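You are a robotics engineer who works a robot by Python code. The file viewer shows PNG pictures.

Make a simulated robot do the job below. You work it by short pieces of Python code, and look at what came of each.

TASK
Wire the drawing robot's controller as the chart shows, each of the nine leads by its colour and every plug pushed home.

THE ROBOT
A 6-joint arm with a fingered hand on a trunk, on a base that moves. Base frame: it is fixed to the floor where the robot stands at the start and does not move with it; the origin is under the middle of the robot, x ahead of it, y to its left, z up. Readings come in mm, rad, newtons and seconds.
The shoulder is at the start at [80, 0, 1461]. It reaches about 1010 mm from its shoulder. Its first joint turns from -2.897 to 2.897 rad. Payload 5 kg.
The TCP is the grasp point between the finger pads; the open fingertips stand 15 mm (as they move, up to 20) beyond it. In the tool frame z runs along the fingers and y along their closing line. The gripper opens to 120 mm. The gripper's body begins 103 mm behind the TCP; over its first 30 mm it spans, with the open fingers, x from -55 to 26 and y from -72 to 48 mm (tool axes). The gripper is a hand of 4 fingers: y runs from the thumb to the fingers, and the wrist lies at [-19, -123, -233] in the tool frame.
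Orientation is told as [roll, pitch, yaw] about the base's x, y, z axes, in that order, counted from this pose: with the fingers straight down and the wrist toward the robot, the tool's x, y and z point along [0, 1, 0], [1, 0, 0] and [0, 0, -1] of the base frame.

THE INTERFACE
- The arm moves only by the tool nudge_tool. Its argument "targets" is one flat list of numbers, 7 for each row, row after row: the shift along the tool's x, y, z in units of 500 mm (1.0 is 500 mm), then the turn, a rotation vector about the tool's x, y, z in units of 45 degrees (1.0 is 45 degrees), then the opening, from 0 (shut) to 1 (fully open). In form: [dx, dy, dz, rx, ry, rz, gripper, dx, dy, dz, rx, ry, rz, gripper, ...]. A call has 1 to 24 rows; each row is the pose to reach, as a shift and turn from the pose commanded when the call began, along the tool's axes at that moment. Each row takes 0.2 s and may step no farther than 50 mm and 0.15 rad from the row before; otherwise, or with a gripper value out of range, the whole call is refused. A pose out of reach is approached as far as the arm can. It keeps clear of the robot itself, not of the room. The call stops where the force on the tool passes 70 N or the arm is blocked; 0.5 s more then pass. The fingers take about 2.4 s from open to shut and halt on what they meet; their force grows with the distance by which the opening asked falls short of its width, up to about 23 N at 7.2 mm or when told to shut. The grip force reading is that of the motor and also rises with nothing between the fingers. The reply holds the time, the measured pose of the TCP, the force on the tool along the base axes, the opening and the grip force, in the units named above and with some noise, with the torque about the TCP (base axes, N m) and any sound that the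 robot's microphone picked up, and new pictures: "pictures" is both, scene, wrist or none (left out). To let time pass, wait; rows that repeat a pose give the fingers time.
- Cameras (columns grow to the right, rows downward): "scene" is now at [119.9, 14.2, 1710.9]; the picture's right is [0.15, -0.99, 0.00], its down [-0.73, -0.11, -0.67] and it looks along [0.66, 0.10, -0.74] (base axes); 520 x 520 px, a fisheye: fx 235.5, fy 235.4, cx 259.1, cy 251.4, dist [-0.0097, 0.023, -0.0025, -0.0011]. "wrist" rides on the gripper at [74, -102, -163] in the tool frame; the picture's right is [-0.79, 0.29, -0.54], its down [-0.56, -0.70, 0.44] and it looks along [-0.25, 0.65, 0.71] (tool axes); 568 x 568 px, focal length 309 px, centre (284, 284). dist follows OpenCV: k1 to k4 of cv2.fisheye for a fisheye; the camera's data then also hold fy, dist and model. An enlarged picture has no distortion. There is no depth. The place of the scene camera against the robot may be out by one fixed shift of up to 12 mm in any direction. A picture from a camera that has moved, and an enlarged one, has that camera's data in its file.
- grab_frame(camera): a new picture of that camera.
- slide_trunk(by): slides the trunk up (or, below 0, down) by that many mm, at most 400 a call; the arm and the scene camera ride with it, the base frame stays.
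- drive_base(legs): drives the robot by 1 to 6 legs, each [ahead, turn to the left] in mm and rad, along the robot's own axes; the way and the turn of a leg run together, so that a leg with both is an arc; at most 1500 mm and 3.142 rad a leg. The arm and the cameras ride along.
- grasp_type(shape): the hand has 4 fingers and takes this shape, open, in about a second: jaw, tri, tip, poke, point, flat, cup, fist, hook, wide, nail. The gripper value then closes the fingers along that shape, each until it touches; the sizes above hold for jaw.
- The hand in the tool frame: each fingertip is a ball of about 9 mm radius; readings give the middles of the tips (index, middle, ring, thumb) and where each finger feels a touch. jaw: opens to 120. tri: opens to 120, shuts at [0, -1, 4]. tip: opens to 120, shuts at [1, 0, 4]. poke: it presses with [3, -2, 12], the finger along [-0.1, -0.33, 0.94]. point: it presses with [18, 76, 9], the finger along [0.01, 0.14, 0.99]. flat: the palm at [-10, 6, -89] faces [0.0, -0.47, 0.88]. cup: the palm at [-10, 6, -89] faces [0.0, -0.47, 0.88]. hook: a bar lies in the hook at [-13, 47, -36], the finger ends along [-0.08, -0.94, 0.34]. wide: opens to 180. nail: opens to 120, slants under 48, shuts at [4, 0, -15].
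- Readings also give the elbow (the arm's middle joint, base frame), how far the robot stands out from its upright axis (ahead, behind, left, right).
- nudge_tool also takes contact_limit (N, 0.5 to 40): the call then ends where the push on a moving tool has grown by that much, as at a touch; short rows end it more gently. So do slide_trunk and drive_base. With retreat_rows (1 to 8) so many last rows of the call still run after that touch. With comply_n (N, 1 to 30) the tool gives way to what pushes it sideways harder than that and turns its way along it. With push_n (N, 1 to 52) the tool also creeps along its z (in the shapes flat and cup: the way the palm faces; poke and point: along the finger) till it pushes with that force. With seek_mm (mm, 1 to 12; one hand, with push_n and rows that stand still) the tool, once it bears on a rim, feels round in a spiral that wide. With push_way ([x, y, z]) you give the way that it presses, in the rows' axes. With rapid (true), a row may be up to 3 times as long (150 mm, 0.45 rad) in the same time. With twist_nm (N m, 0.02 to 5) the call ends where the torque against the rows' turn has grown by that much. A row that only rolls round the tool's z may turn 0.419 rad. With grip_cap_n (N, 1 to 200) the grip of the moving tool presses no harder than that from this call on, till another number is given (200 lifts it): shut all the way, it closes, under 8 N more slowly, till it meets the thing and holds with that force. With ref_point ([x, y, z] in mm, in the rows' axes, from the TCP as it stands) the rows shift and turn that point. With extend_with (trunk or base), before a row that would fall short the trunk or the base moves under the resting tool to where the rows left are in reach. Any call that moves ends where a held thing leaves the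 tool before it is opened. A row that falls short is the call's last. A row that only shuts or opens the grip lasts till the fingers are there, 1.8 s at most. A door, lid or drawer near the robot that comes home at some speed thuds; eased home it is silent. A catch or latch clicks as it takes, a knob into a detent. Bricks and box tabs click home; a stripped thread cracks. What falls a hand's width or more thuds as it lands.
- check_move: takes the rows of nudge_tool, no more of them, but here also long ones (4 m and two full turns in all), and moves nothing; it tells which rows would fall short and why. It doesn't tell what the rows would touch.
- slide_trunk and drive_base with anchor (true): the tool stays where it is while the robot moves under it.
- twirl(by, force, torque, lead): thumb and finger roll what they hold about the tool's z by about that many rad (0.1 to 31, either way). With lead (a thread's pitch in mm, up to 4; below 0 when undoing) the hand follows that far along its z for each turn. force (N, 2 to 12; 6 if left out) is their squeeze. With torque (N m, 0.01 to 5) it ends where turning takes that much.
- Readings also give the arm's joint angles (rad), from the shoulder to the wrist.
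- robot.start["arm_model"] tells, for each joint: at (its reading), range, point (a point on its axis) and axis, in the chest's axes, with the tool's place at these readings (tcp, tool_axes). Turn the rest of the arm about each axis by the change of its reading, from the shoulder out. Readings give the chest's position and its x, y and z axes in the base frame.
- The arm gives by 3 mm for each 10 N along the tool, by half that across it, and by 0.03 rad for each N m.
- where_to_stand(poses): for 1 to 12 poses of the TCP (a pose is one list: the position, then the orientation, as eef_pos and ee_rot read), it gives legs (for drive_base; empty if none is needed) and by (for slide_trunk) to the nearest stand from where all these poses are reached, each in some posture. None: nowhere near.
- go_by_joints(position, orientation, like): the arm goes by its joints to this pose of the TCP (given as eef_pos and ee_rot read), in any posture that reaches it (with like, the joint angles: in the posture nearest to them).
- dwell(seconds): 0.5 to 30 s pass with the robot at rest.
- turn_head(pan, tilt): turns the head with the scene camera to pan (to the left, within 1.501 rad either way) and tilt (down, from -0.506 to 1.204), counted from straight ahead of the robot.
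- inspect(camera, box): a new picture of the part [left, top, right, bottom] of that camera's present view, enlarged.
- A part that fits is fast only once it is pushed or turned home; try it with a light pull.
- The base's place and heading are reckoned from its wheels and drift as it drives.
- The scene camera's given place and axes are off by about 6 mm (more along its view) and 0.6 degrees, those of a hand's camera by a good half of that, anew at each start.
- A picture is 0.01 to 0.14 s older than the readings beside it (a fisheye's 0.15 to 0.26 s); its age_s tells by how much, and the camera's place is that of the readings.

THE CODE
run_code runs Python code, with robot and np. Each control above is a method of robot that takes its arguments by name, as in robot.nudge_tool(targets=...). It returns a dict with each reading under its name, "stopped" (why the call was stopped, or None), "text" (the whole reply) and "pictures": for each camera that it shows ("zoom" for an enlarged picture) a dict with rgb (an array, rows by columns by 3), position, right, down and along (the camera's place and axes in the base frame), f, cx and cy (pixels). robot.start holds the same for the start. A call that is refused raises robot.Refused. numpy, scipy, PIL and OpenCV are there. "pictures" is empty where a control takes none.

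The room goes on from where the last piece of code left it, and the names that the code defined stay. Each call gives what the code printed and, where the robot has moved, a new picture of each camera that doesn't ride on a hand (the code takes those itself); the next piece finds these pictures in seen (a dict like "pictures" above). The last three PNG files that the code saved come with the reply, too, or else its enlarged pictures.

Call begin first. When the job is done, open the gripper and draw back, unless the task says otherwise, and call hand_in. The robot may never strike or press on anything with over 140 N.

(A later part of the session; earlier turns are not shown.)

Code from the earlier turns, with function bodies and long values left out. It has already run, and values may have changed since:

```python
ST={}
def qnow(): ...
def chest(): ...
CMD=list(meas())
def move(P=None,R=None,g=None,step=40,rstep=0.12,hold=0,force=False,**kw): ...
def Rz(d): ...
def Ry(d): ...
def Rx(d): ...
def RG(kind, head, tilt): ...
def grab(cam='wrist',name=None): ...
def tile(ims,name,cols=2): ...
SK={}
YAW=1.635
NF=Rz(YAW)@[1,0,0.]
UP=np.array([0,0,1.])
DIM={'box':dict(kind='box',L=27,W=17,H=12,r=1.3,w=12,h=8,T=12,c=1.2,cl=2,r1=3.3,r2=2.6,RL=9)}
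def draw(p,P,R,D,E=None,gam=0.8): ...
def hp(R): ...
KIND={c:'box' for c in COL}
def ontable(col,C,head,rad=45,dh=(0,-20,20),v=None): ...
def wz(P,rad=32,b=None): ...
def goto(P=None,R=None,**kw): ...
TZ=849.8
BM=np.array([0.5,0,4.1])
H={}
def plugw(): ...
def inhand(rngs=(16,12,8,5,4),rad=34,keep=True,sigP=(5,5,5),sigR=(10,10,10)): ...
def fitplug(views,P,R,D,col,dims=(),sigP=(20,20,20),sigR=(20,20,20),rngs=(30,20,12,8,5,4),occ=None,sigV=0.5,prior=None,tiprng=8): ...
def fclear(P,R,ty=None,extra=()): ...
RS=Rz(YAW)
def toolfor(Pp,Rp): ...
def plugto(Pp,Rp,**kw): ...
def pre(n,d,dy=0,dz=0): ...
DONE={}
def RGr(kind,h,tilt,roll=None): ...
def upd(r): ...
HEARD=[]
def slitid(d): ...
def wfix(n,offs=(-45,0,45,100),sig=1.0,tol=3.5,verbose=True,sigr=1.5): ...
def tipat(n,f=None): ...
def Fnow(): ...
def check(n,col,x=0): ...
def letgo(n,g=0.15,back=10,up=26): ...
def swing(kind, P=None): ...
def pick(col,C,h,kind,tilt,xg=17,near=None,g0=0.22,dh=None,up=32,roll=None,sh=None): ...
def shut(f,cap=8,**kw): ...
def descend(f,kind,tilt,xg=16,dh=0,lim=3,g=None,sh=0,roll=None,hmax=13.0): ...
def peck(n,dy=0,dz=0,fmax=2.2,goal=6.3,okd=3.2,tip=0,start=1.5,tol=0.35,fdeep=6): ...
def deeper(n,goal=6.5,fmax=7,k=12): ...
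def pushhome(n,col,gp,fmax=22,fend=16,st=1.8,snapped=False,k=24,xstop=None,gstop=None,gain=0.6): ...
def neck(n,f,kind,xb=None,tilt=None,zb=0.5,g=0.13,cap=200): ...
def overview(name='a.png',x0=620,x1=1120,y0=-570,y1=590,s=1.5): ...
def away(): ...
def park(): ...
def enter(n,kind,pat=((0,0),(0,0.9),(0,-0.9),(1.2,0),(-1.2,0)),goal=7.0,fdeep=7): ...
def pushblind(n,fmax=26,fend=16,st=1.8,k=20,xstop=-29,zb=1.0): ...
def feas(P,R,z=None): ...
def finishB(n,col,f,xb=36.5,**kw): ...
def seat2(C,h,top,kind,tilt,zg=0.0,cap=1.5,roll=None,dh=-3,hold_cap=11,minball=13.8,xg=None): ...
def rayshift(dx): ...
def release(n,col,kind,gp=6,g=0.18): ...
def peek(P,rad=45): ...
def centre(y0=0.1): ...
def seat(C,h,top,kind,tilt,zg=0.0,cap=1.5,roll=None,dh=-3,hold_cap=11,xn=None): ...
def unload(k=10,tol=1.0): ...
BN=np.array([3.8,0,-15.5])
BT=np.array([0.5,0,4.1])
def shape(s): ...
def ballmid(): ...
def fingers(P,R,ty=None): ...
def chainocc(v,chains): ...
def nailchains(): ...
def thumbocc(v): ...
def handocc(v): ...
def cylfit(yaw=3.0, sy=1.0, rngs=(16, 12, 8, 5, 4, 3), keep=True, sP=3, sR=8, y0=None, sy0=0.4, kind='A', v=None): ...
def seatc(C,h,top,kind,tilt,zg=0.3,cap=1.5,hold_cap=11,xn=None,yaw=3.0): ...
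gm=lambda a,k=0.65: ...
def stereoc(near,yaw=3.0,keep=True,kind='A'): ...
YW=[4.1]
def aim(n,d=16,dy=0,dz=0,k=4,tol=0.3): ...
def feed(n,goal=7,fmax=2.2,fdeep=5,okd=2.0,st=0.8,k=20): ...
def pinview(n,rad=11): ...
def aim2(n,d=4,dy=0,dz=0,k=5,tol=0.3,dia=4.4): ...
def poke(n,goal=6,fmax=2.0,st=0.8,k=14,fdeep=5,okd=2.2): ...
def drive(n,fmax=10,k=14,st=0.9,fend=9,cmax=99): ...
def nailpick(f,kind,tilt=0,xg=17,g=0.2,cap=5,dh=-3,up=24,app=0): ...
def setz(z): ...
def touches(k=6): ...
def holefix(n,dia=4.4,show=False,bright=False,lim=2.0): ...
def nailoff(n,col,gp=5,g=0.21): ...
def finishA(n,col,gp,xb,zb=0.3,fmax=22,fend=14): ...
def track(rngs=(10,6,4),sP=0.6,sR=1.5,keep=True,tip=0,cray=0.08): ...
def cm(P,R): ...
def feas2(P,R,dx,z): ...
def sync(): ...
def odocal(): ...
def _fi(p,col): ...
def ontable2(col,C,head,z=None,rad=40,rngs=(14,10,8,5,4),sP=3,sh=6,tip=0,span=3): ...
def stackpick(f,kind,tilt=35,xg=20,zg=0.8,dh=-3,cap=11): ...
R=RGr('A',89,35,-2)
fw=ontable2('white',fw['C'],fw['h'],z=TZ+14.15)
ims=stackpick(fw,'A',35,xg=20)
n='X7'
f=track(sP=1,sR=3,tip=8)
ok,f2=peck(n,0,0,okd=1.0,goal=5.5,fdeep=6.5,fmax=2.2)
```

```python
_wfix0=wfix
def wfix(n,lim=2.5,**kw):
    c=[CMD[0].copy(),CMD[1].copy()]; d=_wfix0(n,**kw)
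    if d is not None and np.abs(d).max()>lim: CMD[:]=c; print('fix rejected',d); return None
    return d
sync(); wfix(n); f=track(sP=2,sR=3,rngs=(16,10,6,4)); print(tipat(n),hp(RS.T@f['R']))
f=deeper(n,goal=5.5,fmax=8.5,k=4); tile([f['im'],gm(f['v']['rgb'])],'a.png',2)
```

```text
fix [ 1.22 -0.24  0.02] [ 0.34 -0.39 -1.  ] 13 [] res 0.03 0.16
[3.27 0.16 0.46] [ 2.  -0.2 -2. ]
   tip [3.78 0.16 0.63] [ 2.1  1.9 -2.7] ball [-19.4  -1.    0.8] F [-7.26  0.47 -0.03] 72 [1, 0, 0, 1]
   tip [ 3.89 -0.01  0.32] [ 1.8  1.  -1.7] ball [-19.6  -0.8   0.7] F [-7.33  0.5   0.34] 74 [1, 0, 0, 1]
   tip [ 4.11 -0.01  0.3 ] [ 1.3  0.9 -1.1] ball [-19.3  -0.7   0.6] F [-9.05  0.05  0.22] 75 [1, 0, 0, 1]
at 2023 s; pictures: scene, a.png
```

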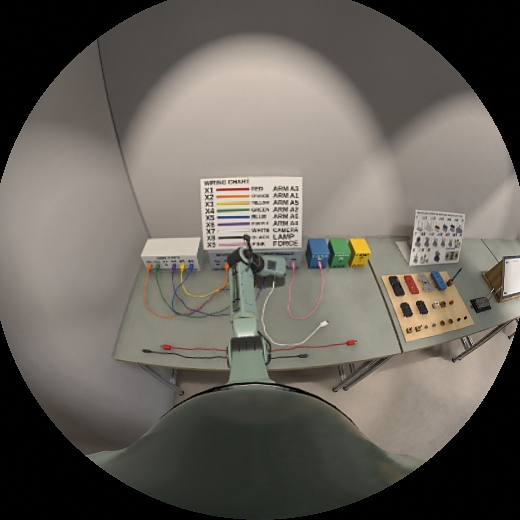

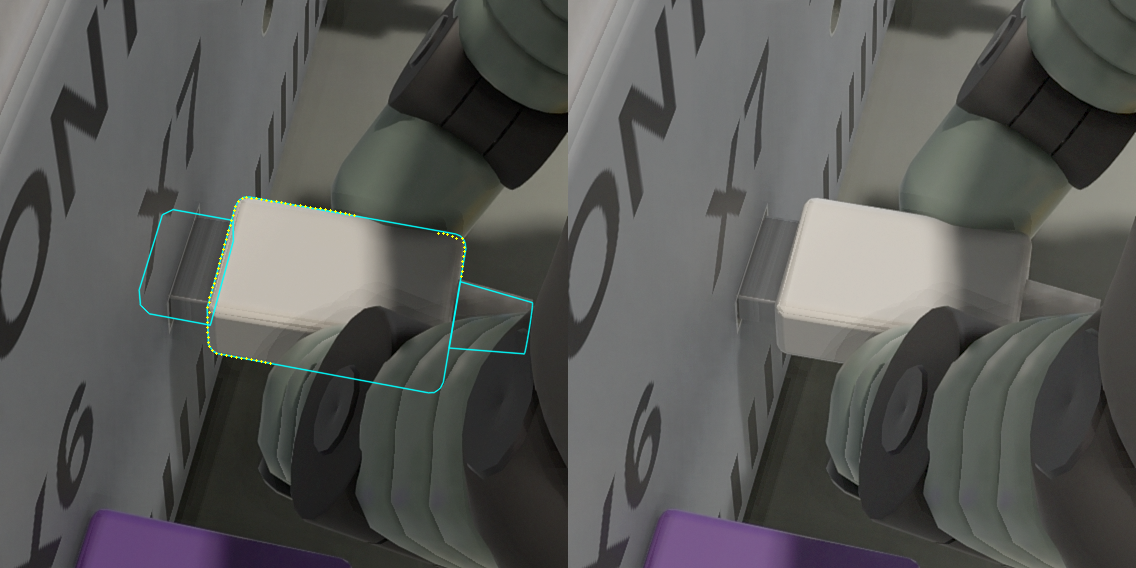

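```python
DONE[n]='white'; move(hold=4,grip_cap_n=15,force=True)
s,f2=pushhome(n,'white',4.5,fmax=15,fend=13,st=1.2,xstop=-15,k=12); tile([f2['im'],gm(f2['v']['rgb'])],'a.png',2)
```

```text
gap 4.2 [ 1.6 -0.3 -1. ] ball [-23.2  -1.3   1.2] F [-11.27   0.8    0.15] 65 [1, 0, 0, 1]
  gap 3.7 [ 0.7  1.7 -0.2] ball [-22.6  -0.8   0.3] F [-12.21   0.27  -0.12] 68 [1, 0, 0, 1]
  gap 1.4 [-0.3 -0.  -0.9] ball [-20.7  -0.4   0.6] F [-10.1   -0.38  -0.24] 69 [1, 0, 0, 1]
  >> HEARD snap at 2027.2
  gap 0.3 [-0.8  0.5 -1.2] ball [-19.6  -0.3   0.8] F [-9.74 -0.44 -0.09] 63 [1, 0, 0, 1]
  gap -0.3 [ 0.   0.5 -0.7] ball [-18.8  -0.6   1.1] F [-10.66   0.6   -0.4 ] 67 [1, 0, 0, 1]
  gap -0.3 [0.6 1.9 1. ] ball [-18.   -0.4   0.5] F [-12.59   0.37  -0.58] 62 [1, 0, 0, 1]
  gap -0.4 [0.3 2.5 1. ] ball [-17.4  -0.4   0.5] F [-13.21  -0.26  -1.64] 59 [1, 0, 0, 1]
  gap -0.4 [0.3 2.2 0.5] ball [-17.3  -0.4   0.4] F [-13.2   -0.48  -0.88] 61 [1, 0, 0, 1]
  gap -0.4 [0.3 2.5 1.1] ball [-17.   -0.3   0.6] F [-12.87  -0.49  -2.34] 58 [1, 0, 0, 1]
  gap -0.4 [0.2 2.1 0.1] ball [-16.   -0.3   0.9] F [-13.65  -0.38  -2.56] 60 [1, 0, 0, 1]
at 2033 s; pictures: scene, a.png
```

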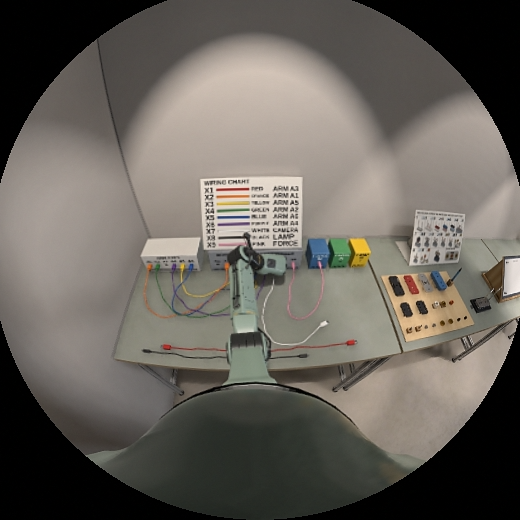

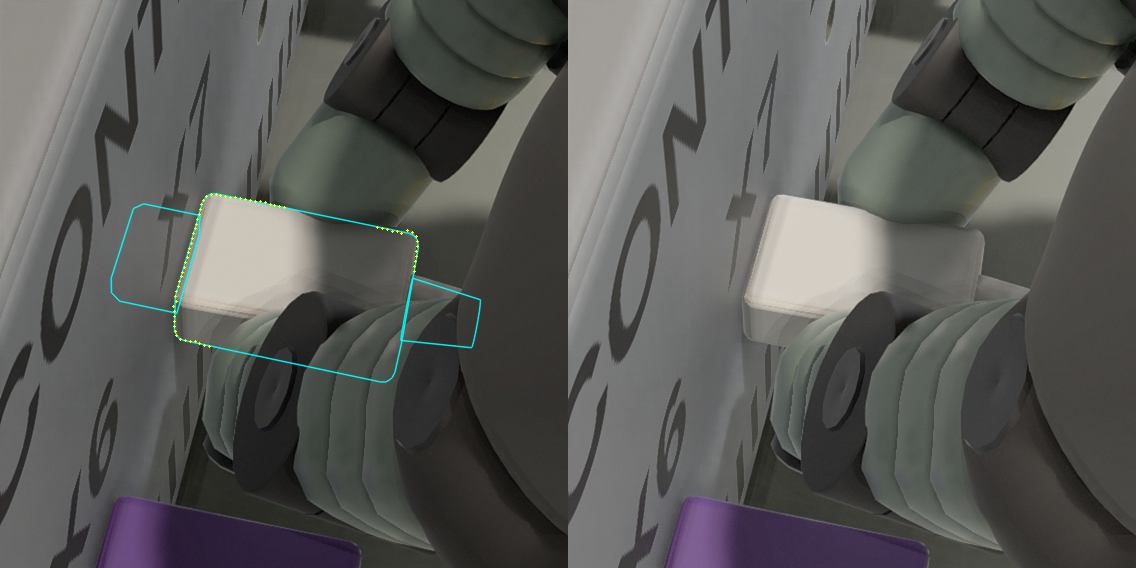

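```python
f=release(n,'white','A',0,g=0.17); f3=check('X6','purple'); park(); im=overview()
```

```text
unloaded [-0.91, 0.05, 0.0]
open [1.6, 18.0, 5.4] [1.8, -21.0, 3.8] [None, None, None, [-2.1, -34.9, -4.2]] [-0.08 -1.07  0.4 ]
CHECK X7 white gap -0.3 [-0.1  -0.31] [-0.6  0.3  1.7] 124 133
CHECK X6 purple gap 0.1 [0.53 0.27] [-1.  -0.4  1.3] 121 142
at 2050 s; pictures: scene, a.png
```

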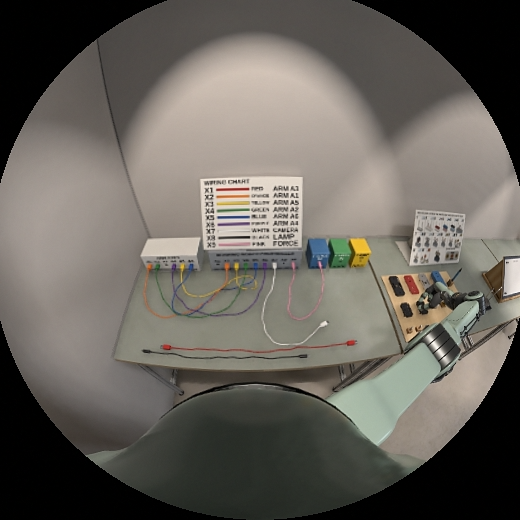

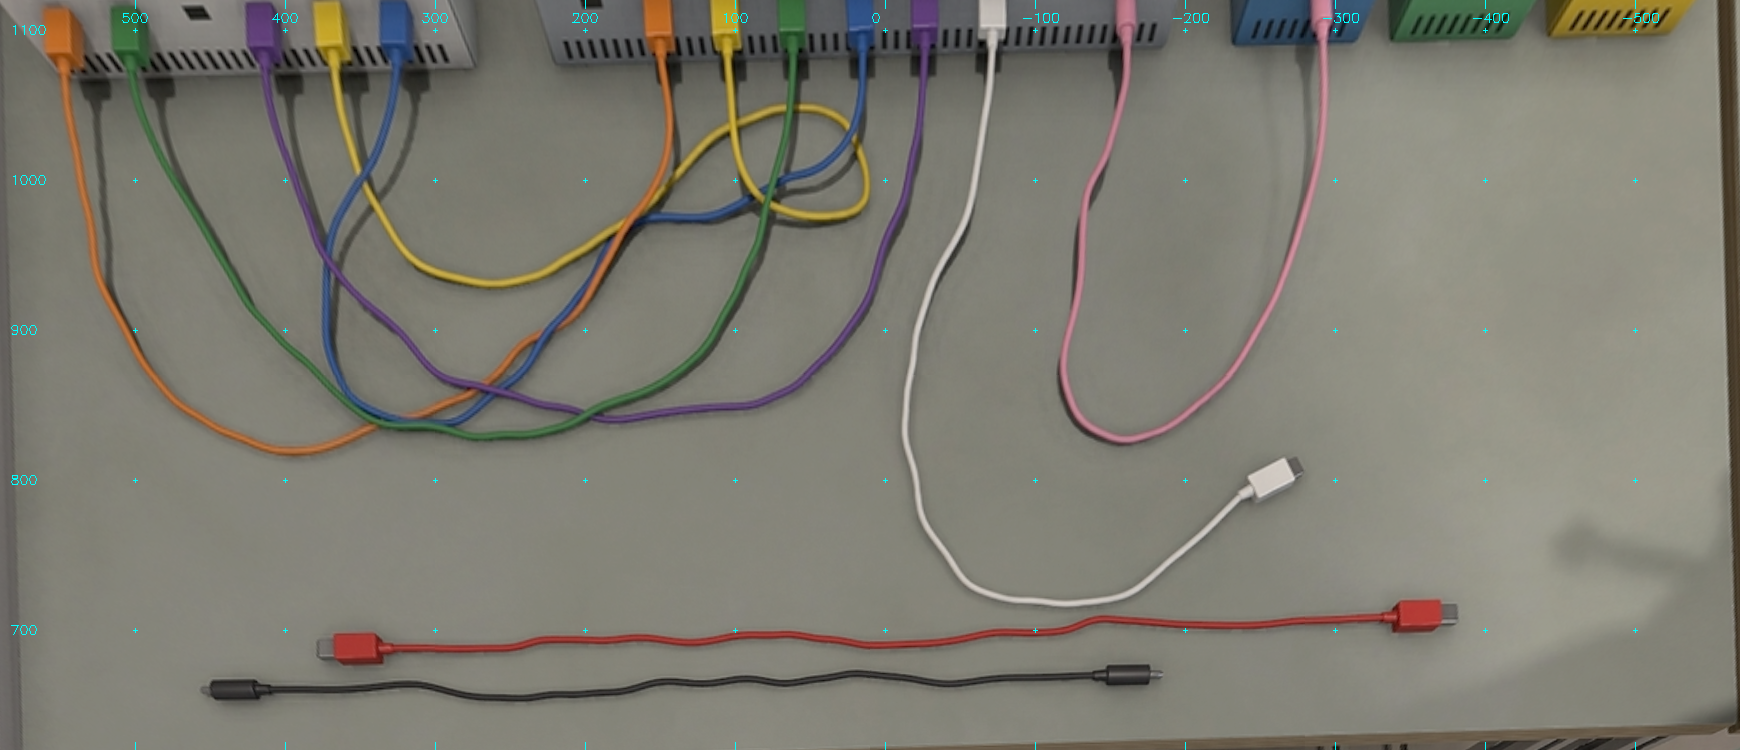

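```python
for z in(1423,1500):
  print(z,[(h,feas2(np.array([710,-352,TZ+20])-RGr('A',h-5,35,-2)@BT,RGr('A',h-5,35,-2),0,z)) for h in(-89,-78,-68,-58)])
  print('   nail',[(k,h,feas2(np.array([800,-257,TZ+11])-RGr(k,h,0,0)@BN,RGr(k,h,0,0),0,z)) for k in 'AB' for h in(-65,)])
for z in(1300,1360,1423):
  R=RGr('B',YAW-3,38,3); print(z,feas2(SK['CAMERA']-NF*22-R@BT,R,0,z))
```

```text
1423 [(-89, (1.21, -0.07, 19)), (-78, (1.36, 0.02, 19)), (-68, (1.49, 0.12, 19)), (-58, (1.61, 0.24, 19))]
   nail [('A', -65, (1.1, -0.08, -3)), ('B', -65, (1.54, 0.47, -3))]
1500 [(-89, (0.9, 0.03, 19)), (-78, (1.1, 0.18, 19)), (-68, (1.24, 0.27, 19)), (-58, (1.37, 0.39, 19))]
   nail [('A', -65, (0.79, 0.16, -3)), ('B', -65, (1.32, 0.66, -3))]
1300 None
1360 None
1423 None
at 2050 s; pictures: none, as the robot has not moved
```

```python
move([790,-400,975],RG('B',-90,10)); upd(robot.slide_trunk(by=77)); sync(); shape('nail'); move(g=0.23,hold=10)
R=RGr('B',-85,15,0); goto(np.array([712,-340,TZ+58])-R@BM,R); fs=ontable('red',(710,-352),-89)
R=RGr('B',-65,15,0); goto(np.array([796,-250,TZ+55])-R@BM,R); f=ontable2('white',(799,-256),-62,span=4); assert f['good']>60
ims=nailpick(f,'B',0,xg=14,g=0.23,up=20); tile([fs['im'],f['im'],ims[2]],'a.png',3)
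```

```text
red centre [ 706.69 -353.26  856.58] hpr [-88.   -0.2   0.4] fit 89 91 0.35 to face 386.4
white centre [ 800.2  -257.28  855.15] hpr [-63.4   0.    0.4] fit 104 111 0.41
STOPPED: stopped in row 7: the force on the tool changed by as much a
ball height 10.8 [[8.2, 17.7, -5.2], None, None, None] [0.4, -0.2, 1.2]
shut 12.7 5.0 [4.6, 13.8, -14.8] [2.9, -19.2, -17.2] [[3.9, 7.9, -9.5], None, None, [3.6, -10.1, -16.8]] [-1.0, 0.9, 1.1] 10.5
lifted 12.2 5.4 [4.6, 13.8, -14.8] [3.1, -17.9, -16.9] [[3.1, 7.4, -14.0], None, None, [3.8, -9.2, -16.1]]
at 2074 s; pictures: scene, a.png
```

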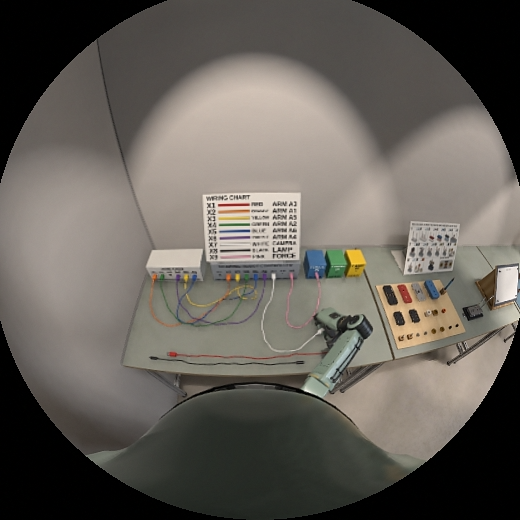

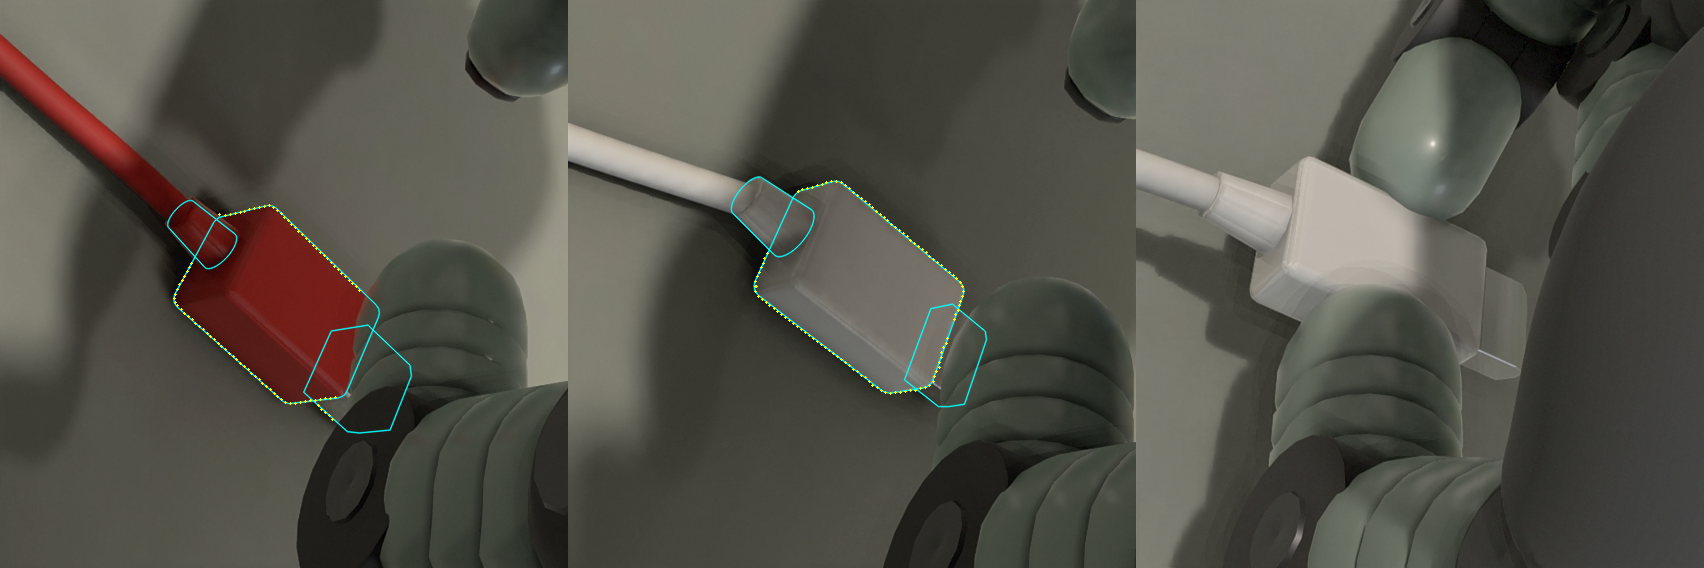

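```python
def inhandm(span=2.5,**kw):
    P0,R0=H['P'].copy(),H['R'].copy(); best=None
    for d in(0,-span,span):
        H.update(P=P0+R0[:,0]*d,R=R0); f=inhand(keep=False,**kw)
        if best is None or f['good']>best['good']: best=f
    H.update(P=CMD[1].T@(best['P']-CMD[0]),R=CMD[1].T@best['R']); return best
R=RGr('B',-79,0,0); move(np.array([722,-372,TZ+52])-R@BM,R,step=15,rstep=0.08,force=True,hold=2); sync()
fs=ontable('red',fs['C'],-88); f2=inhandm(rngs=(12,8,5,4),sigP=(2,2,2),sigR=(8,6,4)); tile([fs['im'],f2['im']],'a.png',2)
```

```text
red centre [ 709.24 -352.77  856.7 ] hpr [-88.1   0.1   0.5] fit 136 154 0.29 to face 383.8
in hand: hpr [-75.1  -1.   -3.5] ball in plug [-13.36   1.27   5.3 ] change [-1.69 -1.72 -0.07 -3.33  0.78  0.56] fit 16 23 0.32
in hand: hpr [-76.1  -1.8  -1.5] ball in plug [-13.16   2.11   4.23] change [ 0.54 -2.34  0.99 -1.32  1.62 -0.44] fit 16 34 1.07
in hand: hpr [-70.   -4.8 -12.5] ball in plug [-16.11   0.13   5.43] change [ -1.68  -1.26  -0.28 -12.56   3.92   6.15] fit 22 26 0.25
at 2076 s; pictures: scene, a.png
```

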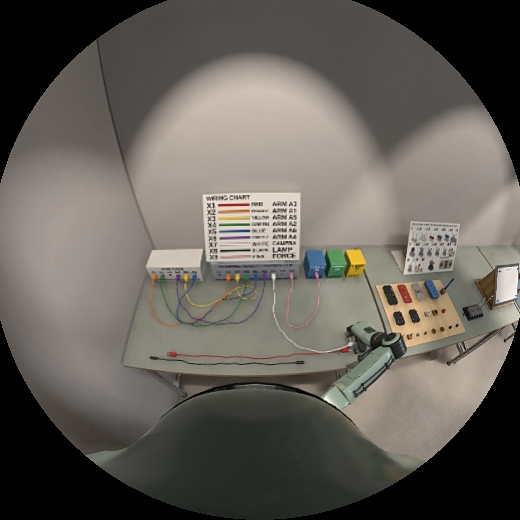

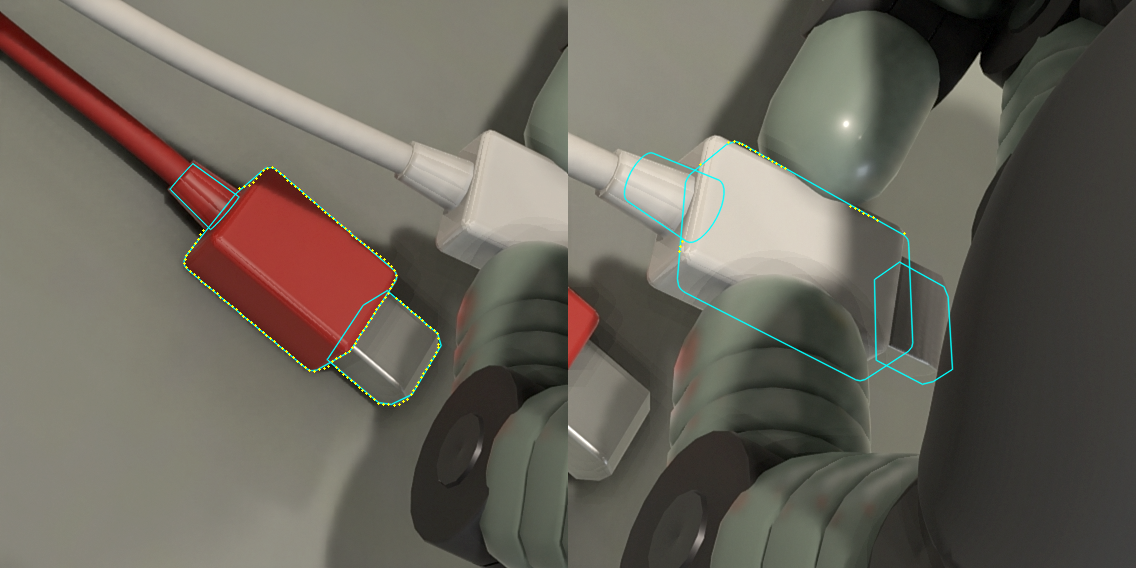

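```python
def multifit(R0,b0,pitches=(0,-10,10),dxs=(0,-2.5,2.5),rolls=(0,),tip=0):
    col=H['col'];D=DIM[KIND[col]]; bm=ballmid(); v=wz(CMD[0]+CMD[1]@bm,36); occ=thumbocc(v); best=None
    def prior(P2,R2):
        q=CMD[1].T@(P2-CMD[0]);a=CMD[1].T@R2[:,0]; t=(bm-q)@a; return (q[1]+a[1]*t-bm[1])/0.5
    for p in pitches:
      for ro in rolls:
        for dx in dxs:
            R=R0@Ry(p)@Rx(ro); P=CMD[0]+CMD[1]@bm-R@(np.array(b0)+[dx,0,0])
            f=fitplug([v],P,R,D,col,sigP=(2,2,2),sigR=(6 if D['kind']=='box' else .01,6,4),rngs=(14,10,6,4),occ=occ,prior=prior,tiprng=tip)
            if best is None or f['good']>best['good']: best=f
    f=best; H.update(P=CMD[1].T@(f['P']-CMD[0]),R=CMD[1].T@f['R']); f['im']=draw(v,f['P'],f['R'],D,f['E'][0]); f['v']=v
    print('multi: hpr',hp(f['R']),'ball',H['R'].T@(bm-H['P']),f['good'],f['n']); return f
f2=multifit(Rz(-76),(-14,0,5)); tile([f2['im']],'a.png',1)
```

```text
multi: hpr [-72.3  -0.5  -1.6] ball [-13.01   0.6    4.04] 53 61
at 2076 s; pictures: a.png
```

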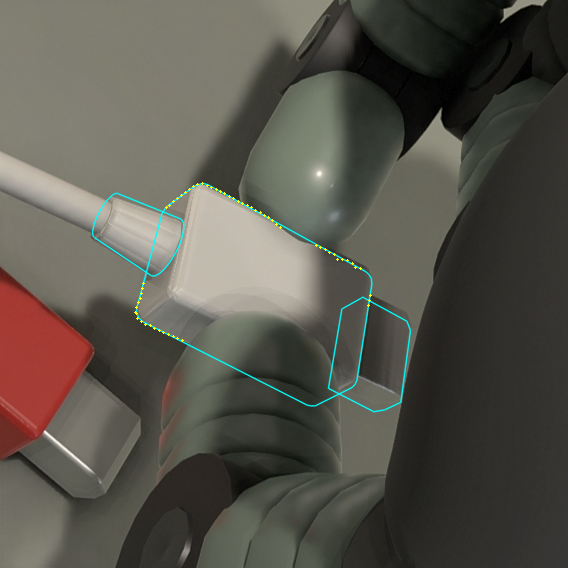

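```python
Rp=Rz(-76); Pp=fs['C']+Rp[:,0]*(14.1+2.0); Pp[2]=TZ+14.15+5
plugto(Pp+UP*14,Rp,step=8,force=True,hold=2); sync(); plugto(Pp+UP*4,Rp,step=4,force=True)
r=move(CMD[0]-UP*7,contact_limit=1.2,step=1,force=True); print('rest',plugw()[0]-Pp,r['contact_force']); a=wz(Pp-Rp[:,0]*12,36)
move(g=0.24,hold=7,force=True); b=wz(Pp-Rp[:,0]*12,36); move(CMD[0]+UP*22,step=6,force=True); move(CMD[0]+UP*10+Rp[:,0]*15,force=True,hold=2); sync()
fw=ontable2('white',Pp-Rp[:,0]*14,-76,z=TZ+14.15); tile([gm(a['rgb']),gm(b['rgb']),fw['im']],'a.png',3)
```

```text
STOPPED: stopped in row 6: the force on the tool changed by as much a
rest [0.94 1.49 0.74] [0.4, -0.6, 0.2]
white centre [ 711.93 -353.46  868.84] hpr [-75.   -0.3   0.2] fit 113 116 0.14
at 2084 s; pictures: scene, a.png
```

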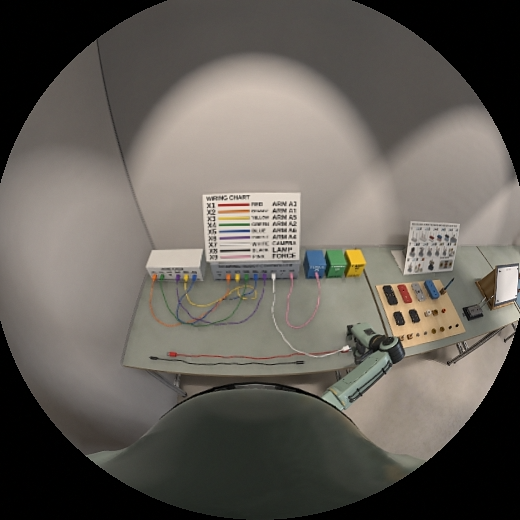

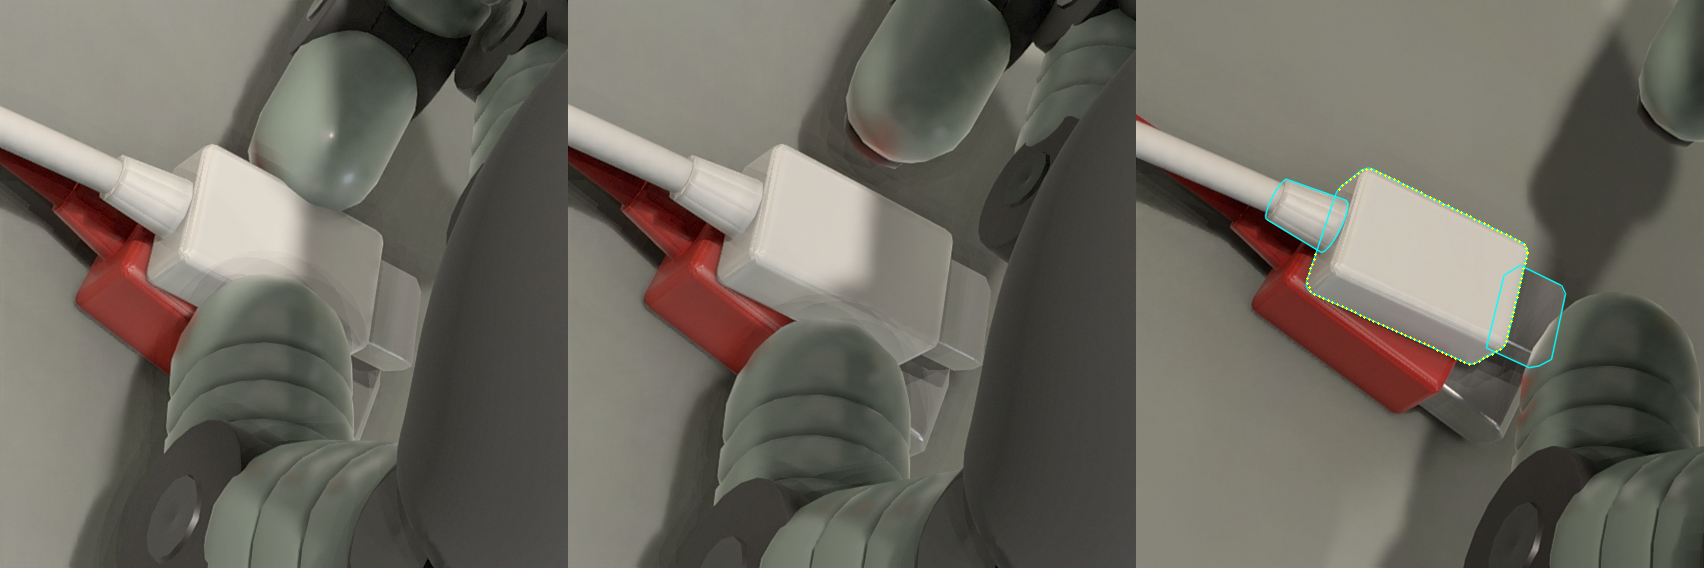

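```python
move(CMD[0]+UP*50,step=15); shape('tip'); move(g=0.21,hold=10); move([760,-350,965],RG('A',60,10)); move([740,-340,950],RG('A',-10,25))
R=RGr('A',fw['h']-3,35,-2); goto(fw['C']-fw['R'][:,0]*28+UP*32-R@BM,R); print(qnow()); fw=ontable2('white',fw['C'],fw['h'],z=TZ+14.15)
assert fw['good']>60; ims=stackpick(fw,'A',35,xg=20,dh=-4); tile([fw['im']]+ims[1:],'a.png',3)
```

```text
[ 0.32  0.24  1.34 -0.85 -1.88  2.67]
white centre [ 710.96 -353.04  869.17] hpr [-75.   -0.   -0.3] fit 84 89 0.45
None [0. 0. 0.]
gap 14.1 gf 3.4 tips [1.5, 15.5, 4.8] [0.3, -17.5, 3.2] touch [[0.4, 7.8, 4.1], None, None, [0.4, -9.0, 4.0]]
tight 11.8 11.5 [0.8, -0.2, -0.2]
in hand: hpr [-74.6   1.1  -4.1] ball in plug [-21.27   0.56   0.27] change [ 1.05 -1.12  0.48 -3.83 -1.19  0.41] fit 83 97 0.2
at 2106 s; pictures: scene, a.png
```

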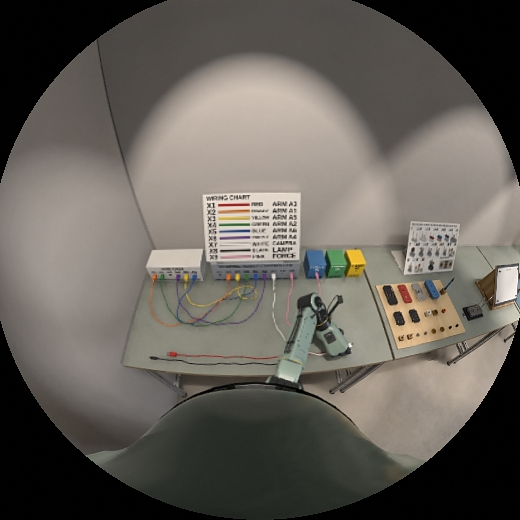

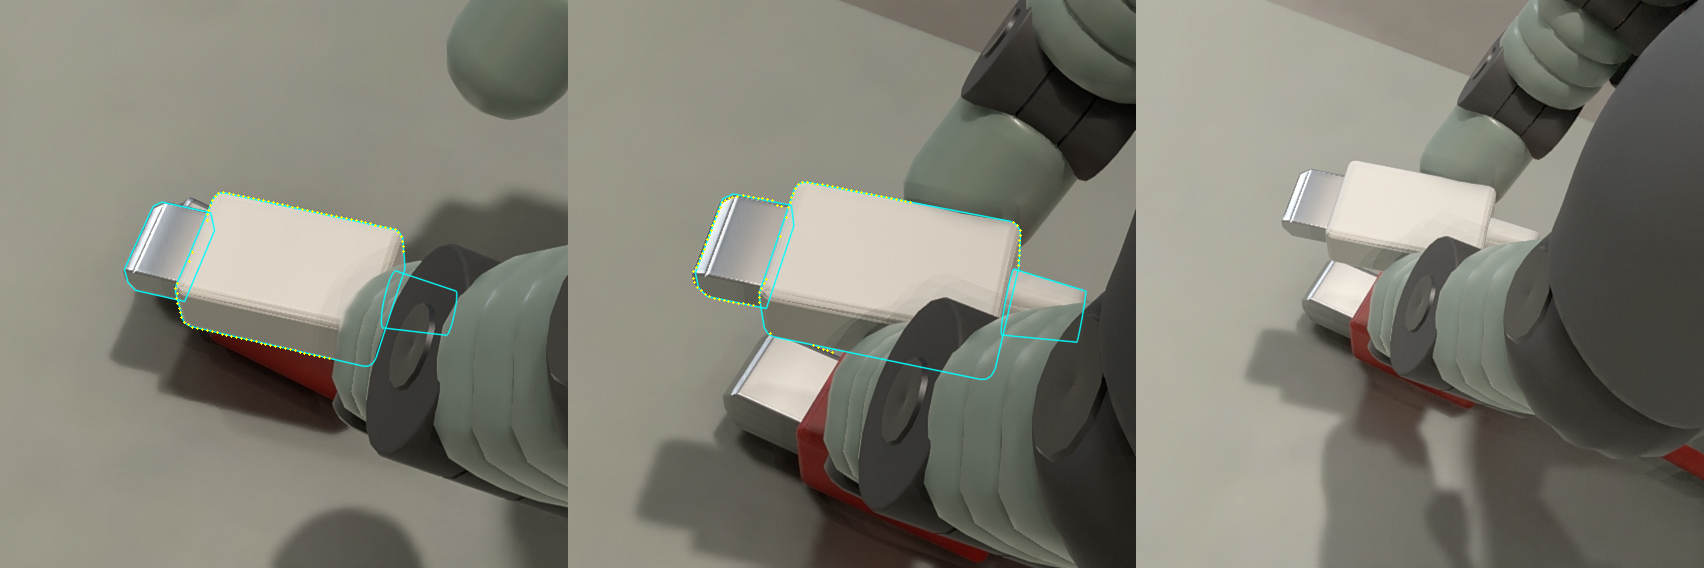

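```python
n='CAMERA'; YW[0]=None
plugto([780,-370,960],Rz(-45),step=15,rstep=0.08); plugto([860,-380,1065],Rz(-10),step=15,rstep=0.08); upd(robot.slide_trunk(by=-130)); sync(); print(chest()[0],plugw()[0])
plugto([1000,-380,925],Rz(2),step=15,rstep=0.08); plugto(pre(n,20),RS,step=10,rstep=0.08,hold=3); sync(); wfix(n); m=touches(); f=inhand(rngs=(14,10,8,5,4),sigP=(2,2,2),sigR=(4,4,3))
tile([f['im'],gm(wz(SK[n]-NF*8,25)['rgb']),gm(grab()['rgb'])],'a.png',3)
```

```text
[ 268.7   -1.9 1369.8] [ 860.27 -381.64  934.5 ]
fix [-0.53 -0.36 -0.32] [ 0.18  0.37 -1.25] 20 ['CAMERA'] res 0.04 0.16
touch [1.  8.9 4.9] [ 0.8 -8.3  3.8] tips [ 2.  15.7  5.3] [  0.2 -16.    4.1] gf 11.1 6
in hand: hpr [2.  2.1 2.3] ball in plug [-21.43   1.35   1.1 ] change [ 0.2  -0.72 -0.57  2.45 -2.42  0.16] fit 113 127 0.29
at 2120 s; pictures: scene, a.png
```

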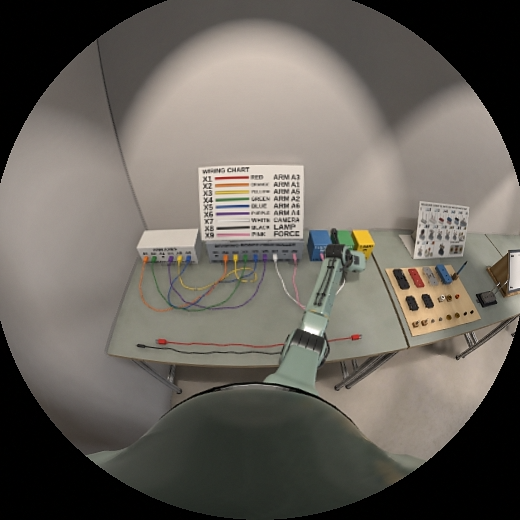

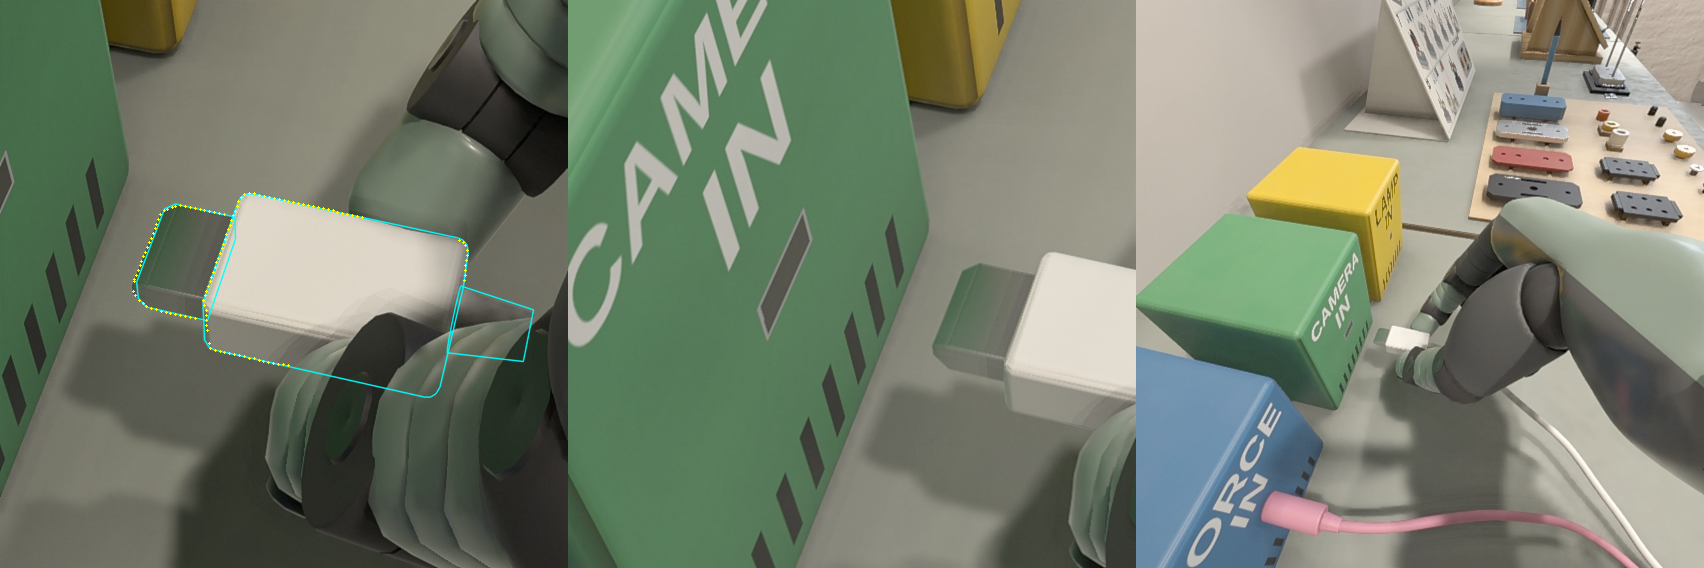

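```python
centre(0.5); YW[0]=float(np.degrees(np.arcsin(-H['R'][1,0]))); plugto(pre(n,8),RS,step=5,hold=3); wfix(n); f=track(sP=1,sR=3,tip=8)
ok,f2=peck(n,0,0,okd=0.9,goal=3.5,fdeep=6.5,fmax=2.4); print(ST['torque'],ST.get('touch')); tile([f['im'],f2['im'],gm(f2['v']['rgb'])],'a.png',3)
```

```text
centred by -1.6 [-21.16   0.5   -0.27]
fix [-0.04  0.39  0.67] [ 2.1  -3.4  -1.28] 15 ['CAMERA'] res 0.07 0.14
peck 0 0 start [-1.75 -0.31 -0.28] [-0.1  0.  -0.2]
   cmd -0.7 tip [-0.69 -0.57 -0.35] slip [-0.   0.   0.  -0.1 -0.1  0.1] F [ 0.38  0.19 -0.05] 60
   cmd 0.4 tip [ 0.37 -0.54 -0.33] slip [ 0.   0.   0.  -0.  -0.4  0.3] F [-0.18  0.43  0.  ] 64
NO FIX
   cmd 1.4 tip [ 1.31 -0.48 -0.06] slip [-0.1  0.1  0.  -0.4 -1.1  0.3] F [-0.4   0.15 -0.43] 62
NO FIX
   cmd 2.4 tip [ 1.89 -0.17  0.08] slip [-0.5  0.1  0.  -0.7 -1.5  1. ] F [-2.33  0.11  0.03] 63
NO FIX
   cmd 3.4 tip [ 2.6   0.04 -0.23] slip [-0.8  0.2 -0.1 -0.9 -1.1  1.3] F [-3.73  0.6   0.45] 61
NO FIX
   cmd 4.4 tip [ 3.48 -0.29  0.08] slip [-0.9 -0.2  0.1  1.5 -1.2  1.4] F [-4.04  0.4  -0.16] 59
NO FIX
   cmd 5.4 tip [ 4.46 -0.56  0.48] slip [-0.9 -0.4  0.3  2.4 -1.8  1.3] F [-4.7   0.03  0.09] 56
[0.01, 0.0, -0.06] [[1.3, 9.2, 4.8], None, None, [0.2, -8.3, 4.1]]
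at 2132 s; pictures: scene, a.png
```

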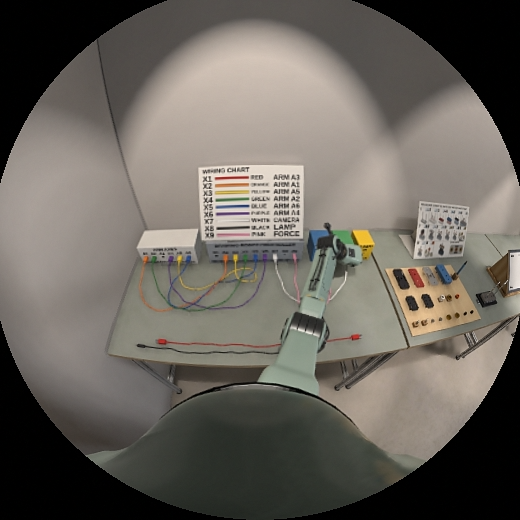

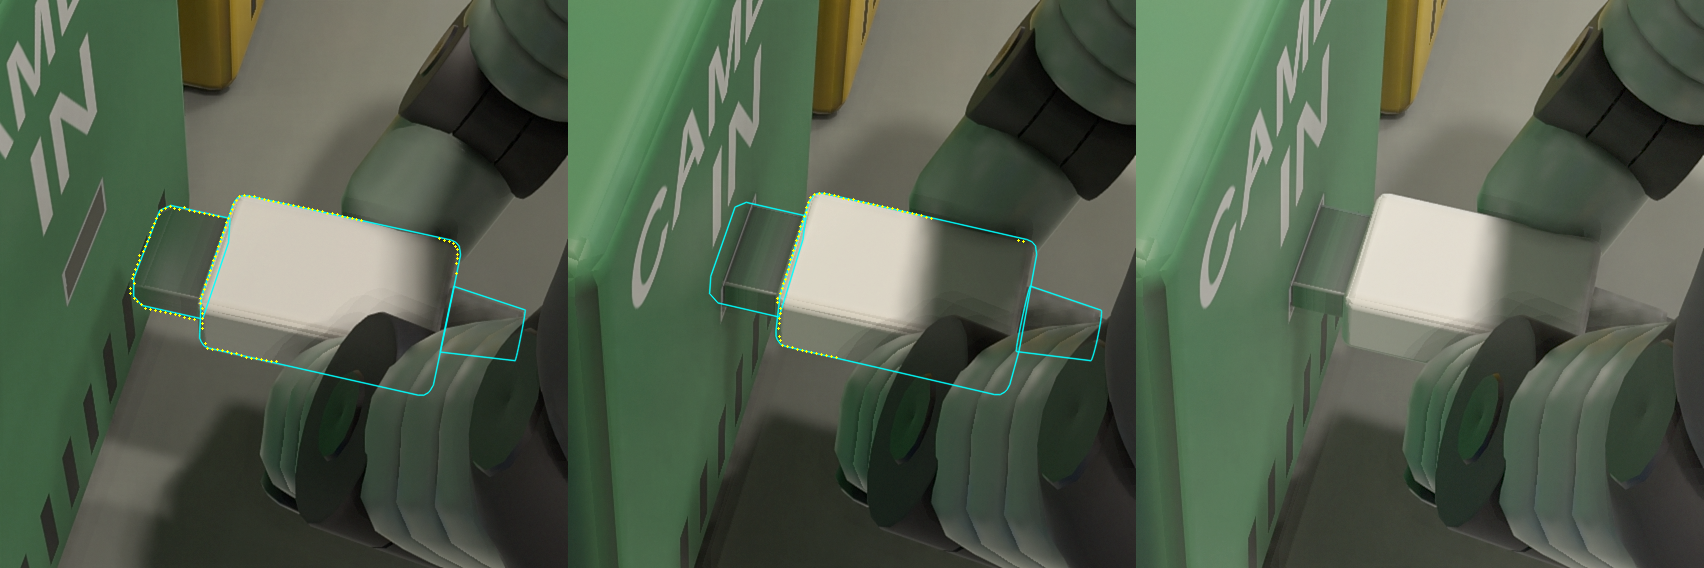

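```python
h0=len(HEARD); YW[0]=None; DONE[n]='white'
for i in range(22):
    if i==3: move(hold=3,grip_cap_n=15,force=True)
    move(CMD[0]+NF*1.0,hold=3,force=True); F=Fnow(); f=track(sP=1.5,sR=2,rngs=(12,8,5,4)); a=hp(RS.T@f['R']); b=H['R'].T@(BM-H['P'])
    print(i,F,a,b.round(1),f['good'])
    if -F[0]>15 or np.abs(a[:2]).max()>6 or (len(HEARD)>h0 and -F[0]>12) or b[0]>-16: break
tile([f['im'],gm(f['v']['rgb'])],'a.png',2)
```

```text
0 [-6.67  0.05 -0.18] [1.4 2.5 2.1] [-19.9   1.   -0.2] 57
1 [-6.37 -0.04  0.32] [1.  4.4 1.5] [-19.9   0.7   0.1] 57
2 [-7.82  0.   -0.04] [1.2 4.9 1.2] [-19.4   0.7   0.1] 59
3 [-8.56  0.67 -0.08] [1.3 4.9 0.5] [-19.5   0.8   0.1] 56
4 [-9.94  0.33 -0.1 ] [1.1 5.7 0.4] [-19.3   0.8   0.1] 57
5 [-10.81   0.04   0.05] [2.1 6.1 0.1] [-19.1   0.8   0.1] 56
at 2138 s; pictures: scene, a.png
```

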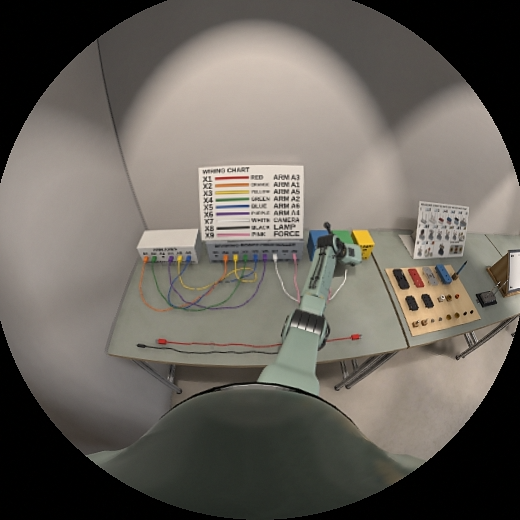

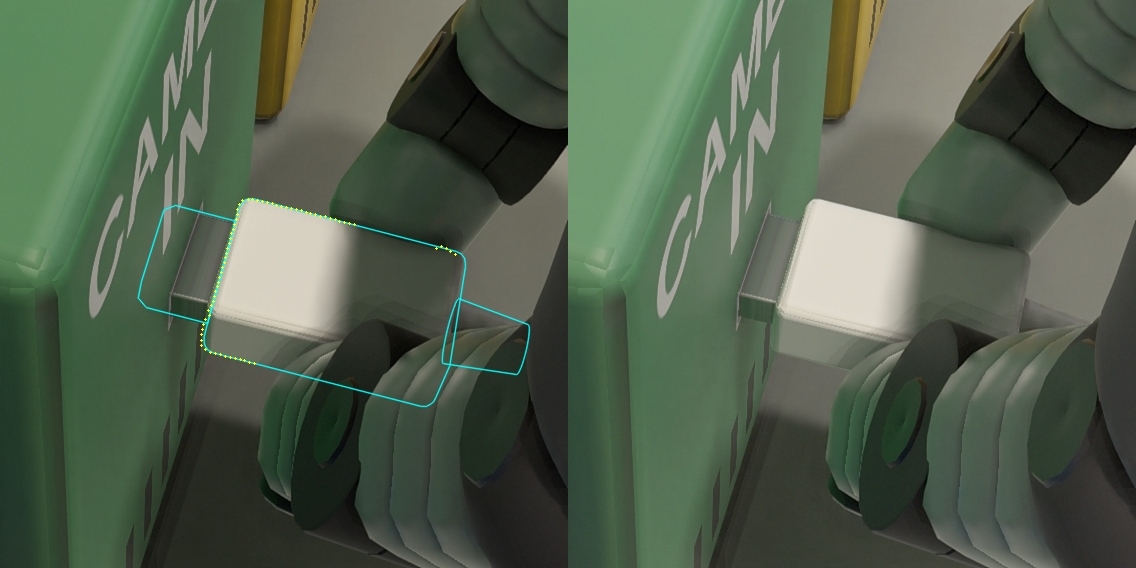

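```python
for i in range(22):
    a=hp(RS.T@plugw()[1]); F=Fnow(); dz=np.clip(a[1]*0.22,-1,1); dz=0 if (abs(F[2])>3 and dz*F[2]<0) else dz; dx=0.0 if abs(a[1])>4.5 and i<3 else 1.0
    move(CMD[0]+NF*dx+UP*dz,hold=3,force=True); F=Fnow(); f=track(sP=1.5,sR=2,rngs=(12,8,5,4)); a=hp(RS.T@f['R']); b=H['R'].T@(BM-H['P'])
    print(i,F,a,b.round(1),f['good'])
    if -F[0]>15 or np.abs(a[:2]).max()>8 or (len(HEARD)>h0 and -F[0]>12) or b[0]>-16: break
tile([f['im'],gm(f['v']['rgb'])],'a.png',2)
```

```text
0 [-11.05   0.17  -0.34] [2.2 4.6 0.4] [-19.    0.8   0.1] 58
1 [-11.46   1.32  -0.32] [3.2 3.  0.8] [-19.1   0.8   0.1] 54
2 [-13.21   1.16  -0.9 ] [ 1.9  1.2 -0.2] [-19.    0.6   0.2] 60
3 [-10.29   1.66  -1.5 ] [ 1.5 -1.5  0.5] [-19.2   0.7   0.1] 48
  >> HEARD snap at 2142.8
4 [-9.56  0.96 -1.09] [ 0.8 -0.6  0.8] [-19.3   0.8  -0. ] 55
5 [-11.17   1.2   -1.59] [ 0.9 -0.2  0.4] [-19.1   0.8   0. ] 56
6 [-12.98   1.73  -1.36] [0.9 0.7 0.4] [-18.9   0.8   0.1] 55
at 2145 s; pictures: scene, a.png
```

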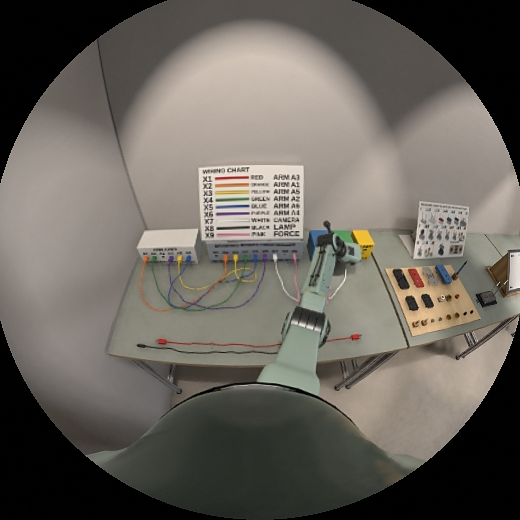

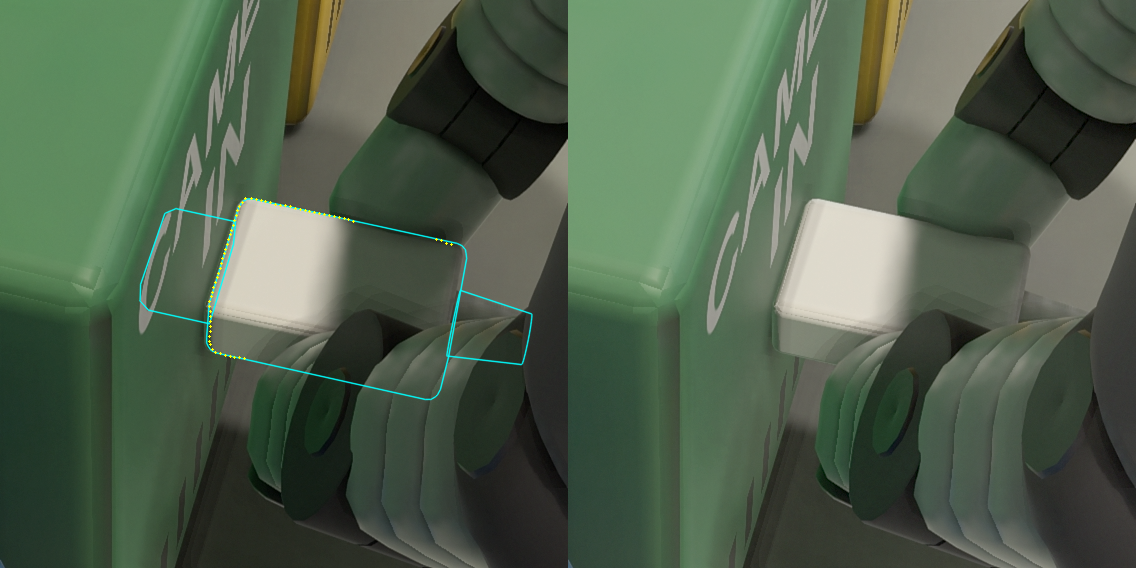

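```python
f=release(n,'white','A',0,g=0.2); park(); im=overview()
```

```text
unloaded [-0.02, -0.67, -0.23]
open [2.1, 21.1, 5.3] [1.9, -21.7, 3.0] None [-0.07 -0.21 -0.18]
CHECK CAMERA white gap -0.1 [0.14 0.12] [ 0.5  2.6 -0. ] 98 121
at 2163 s; pictures: scene, a.png
```

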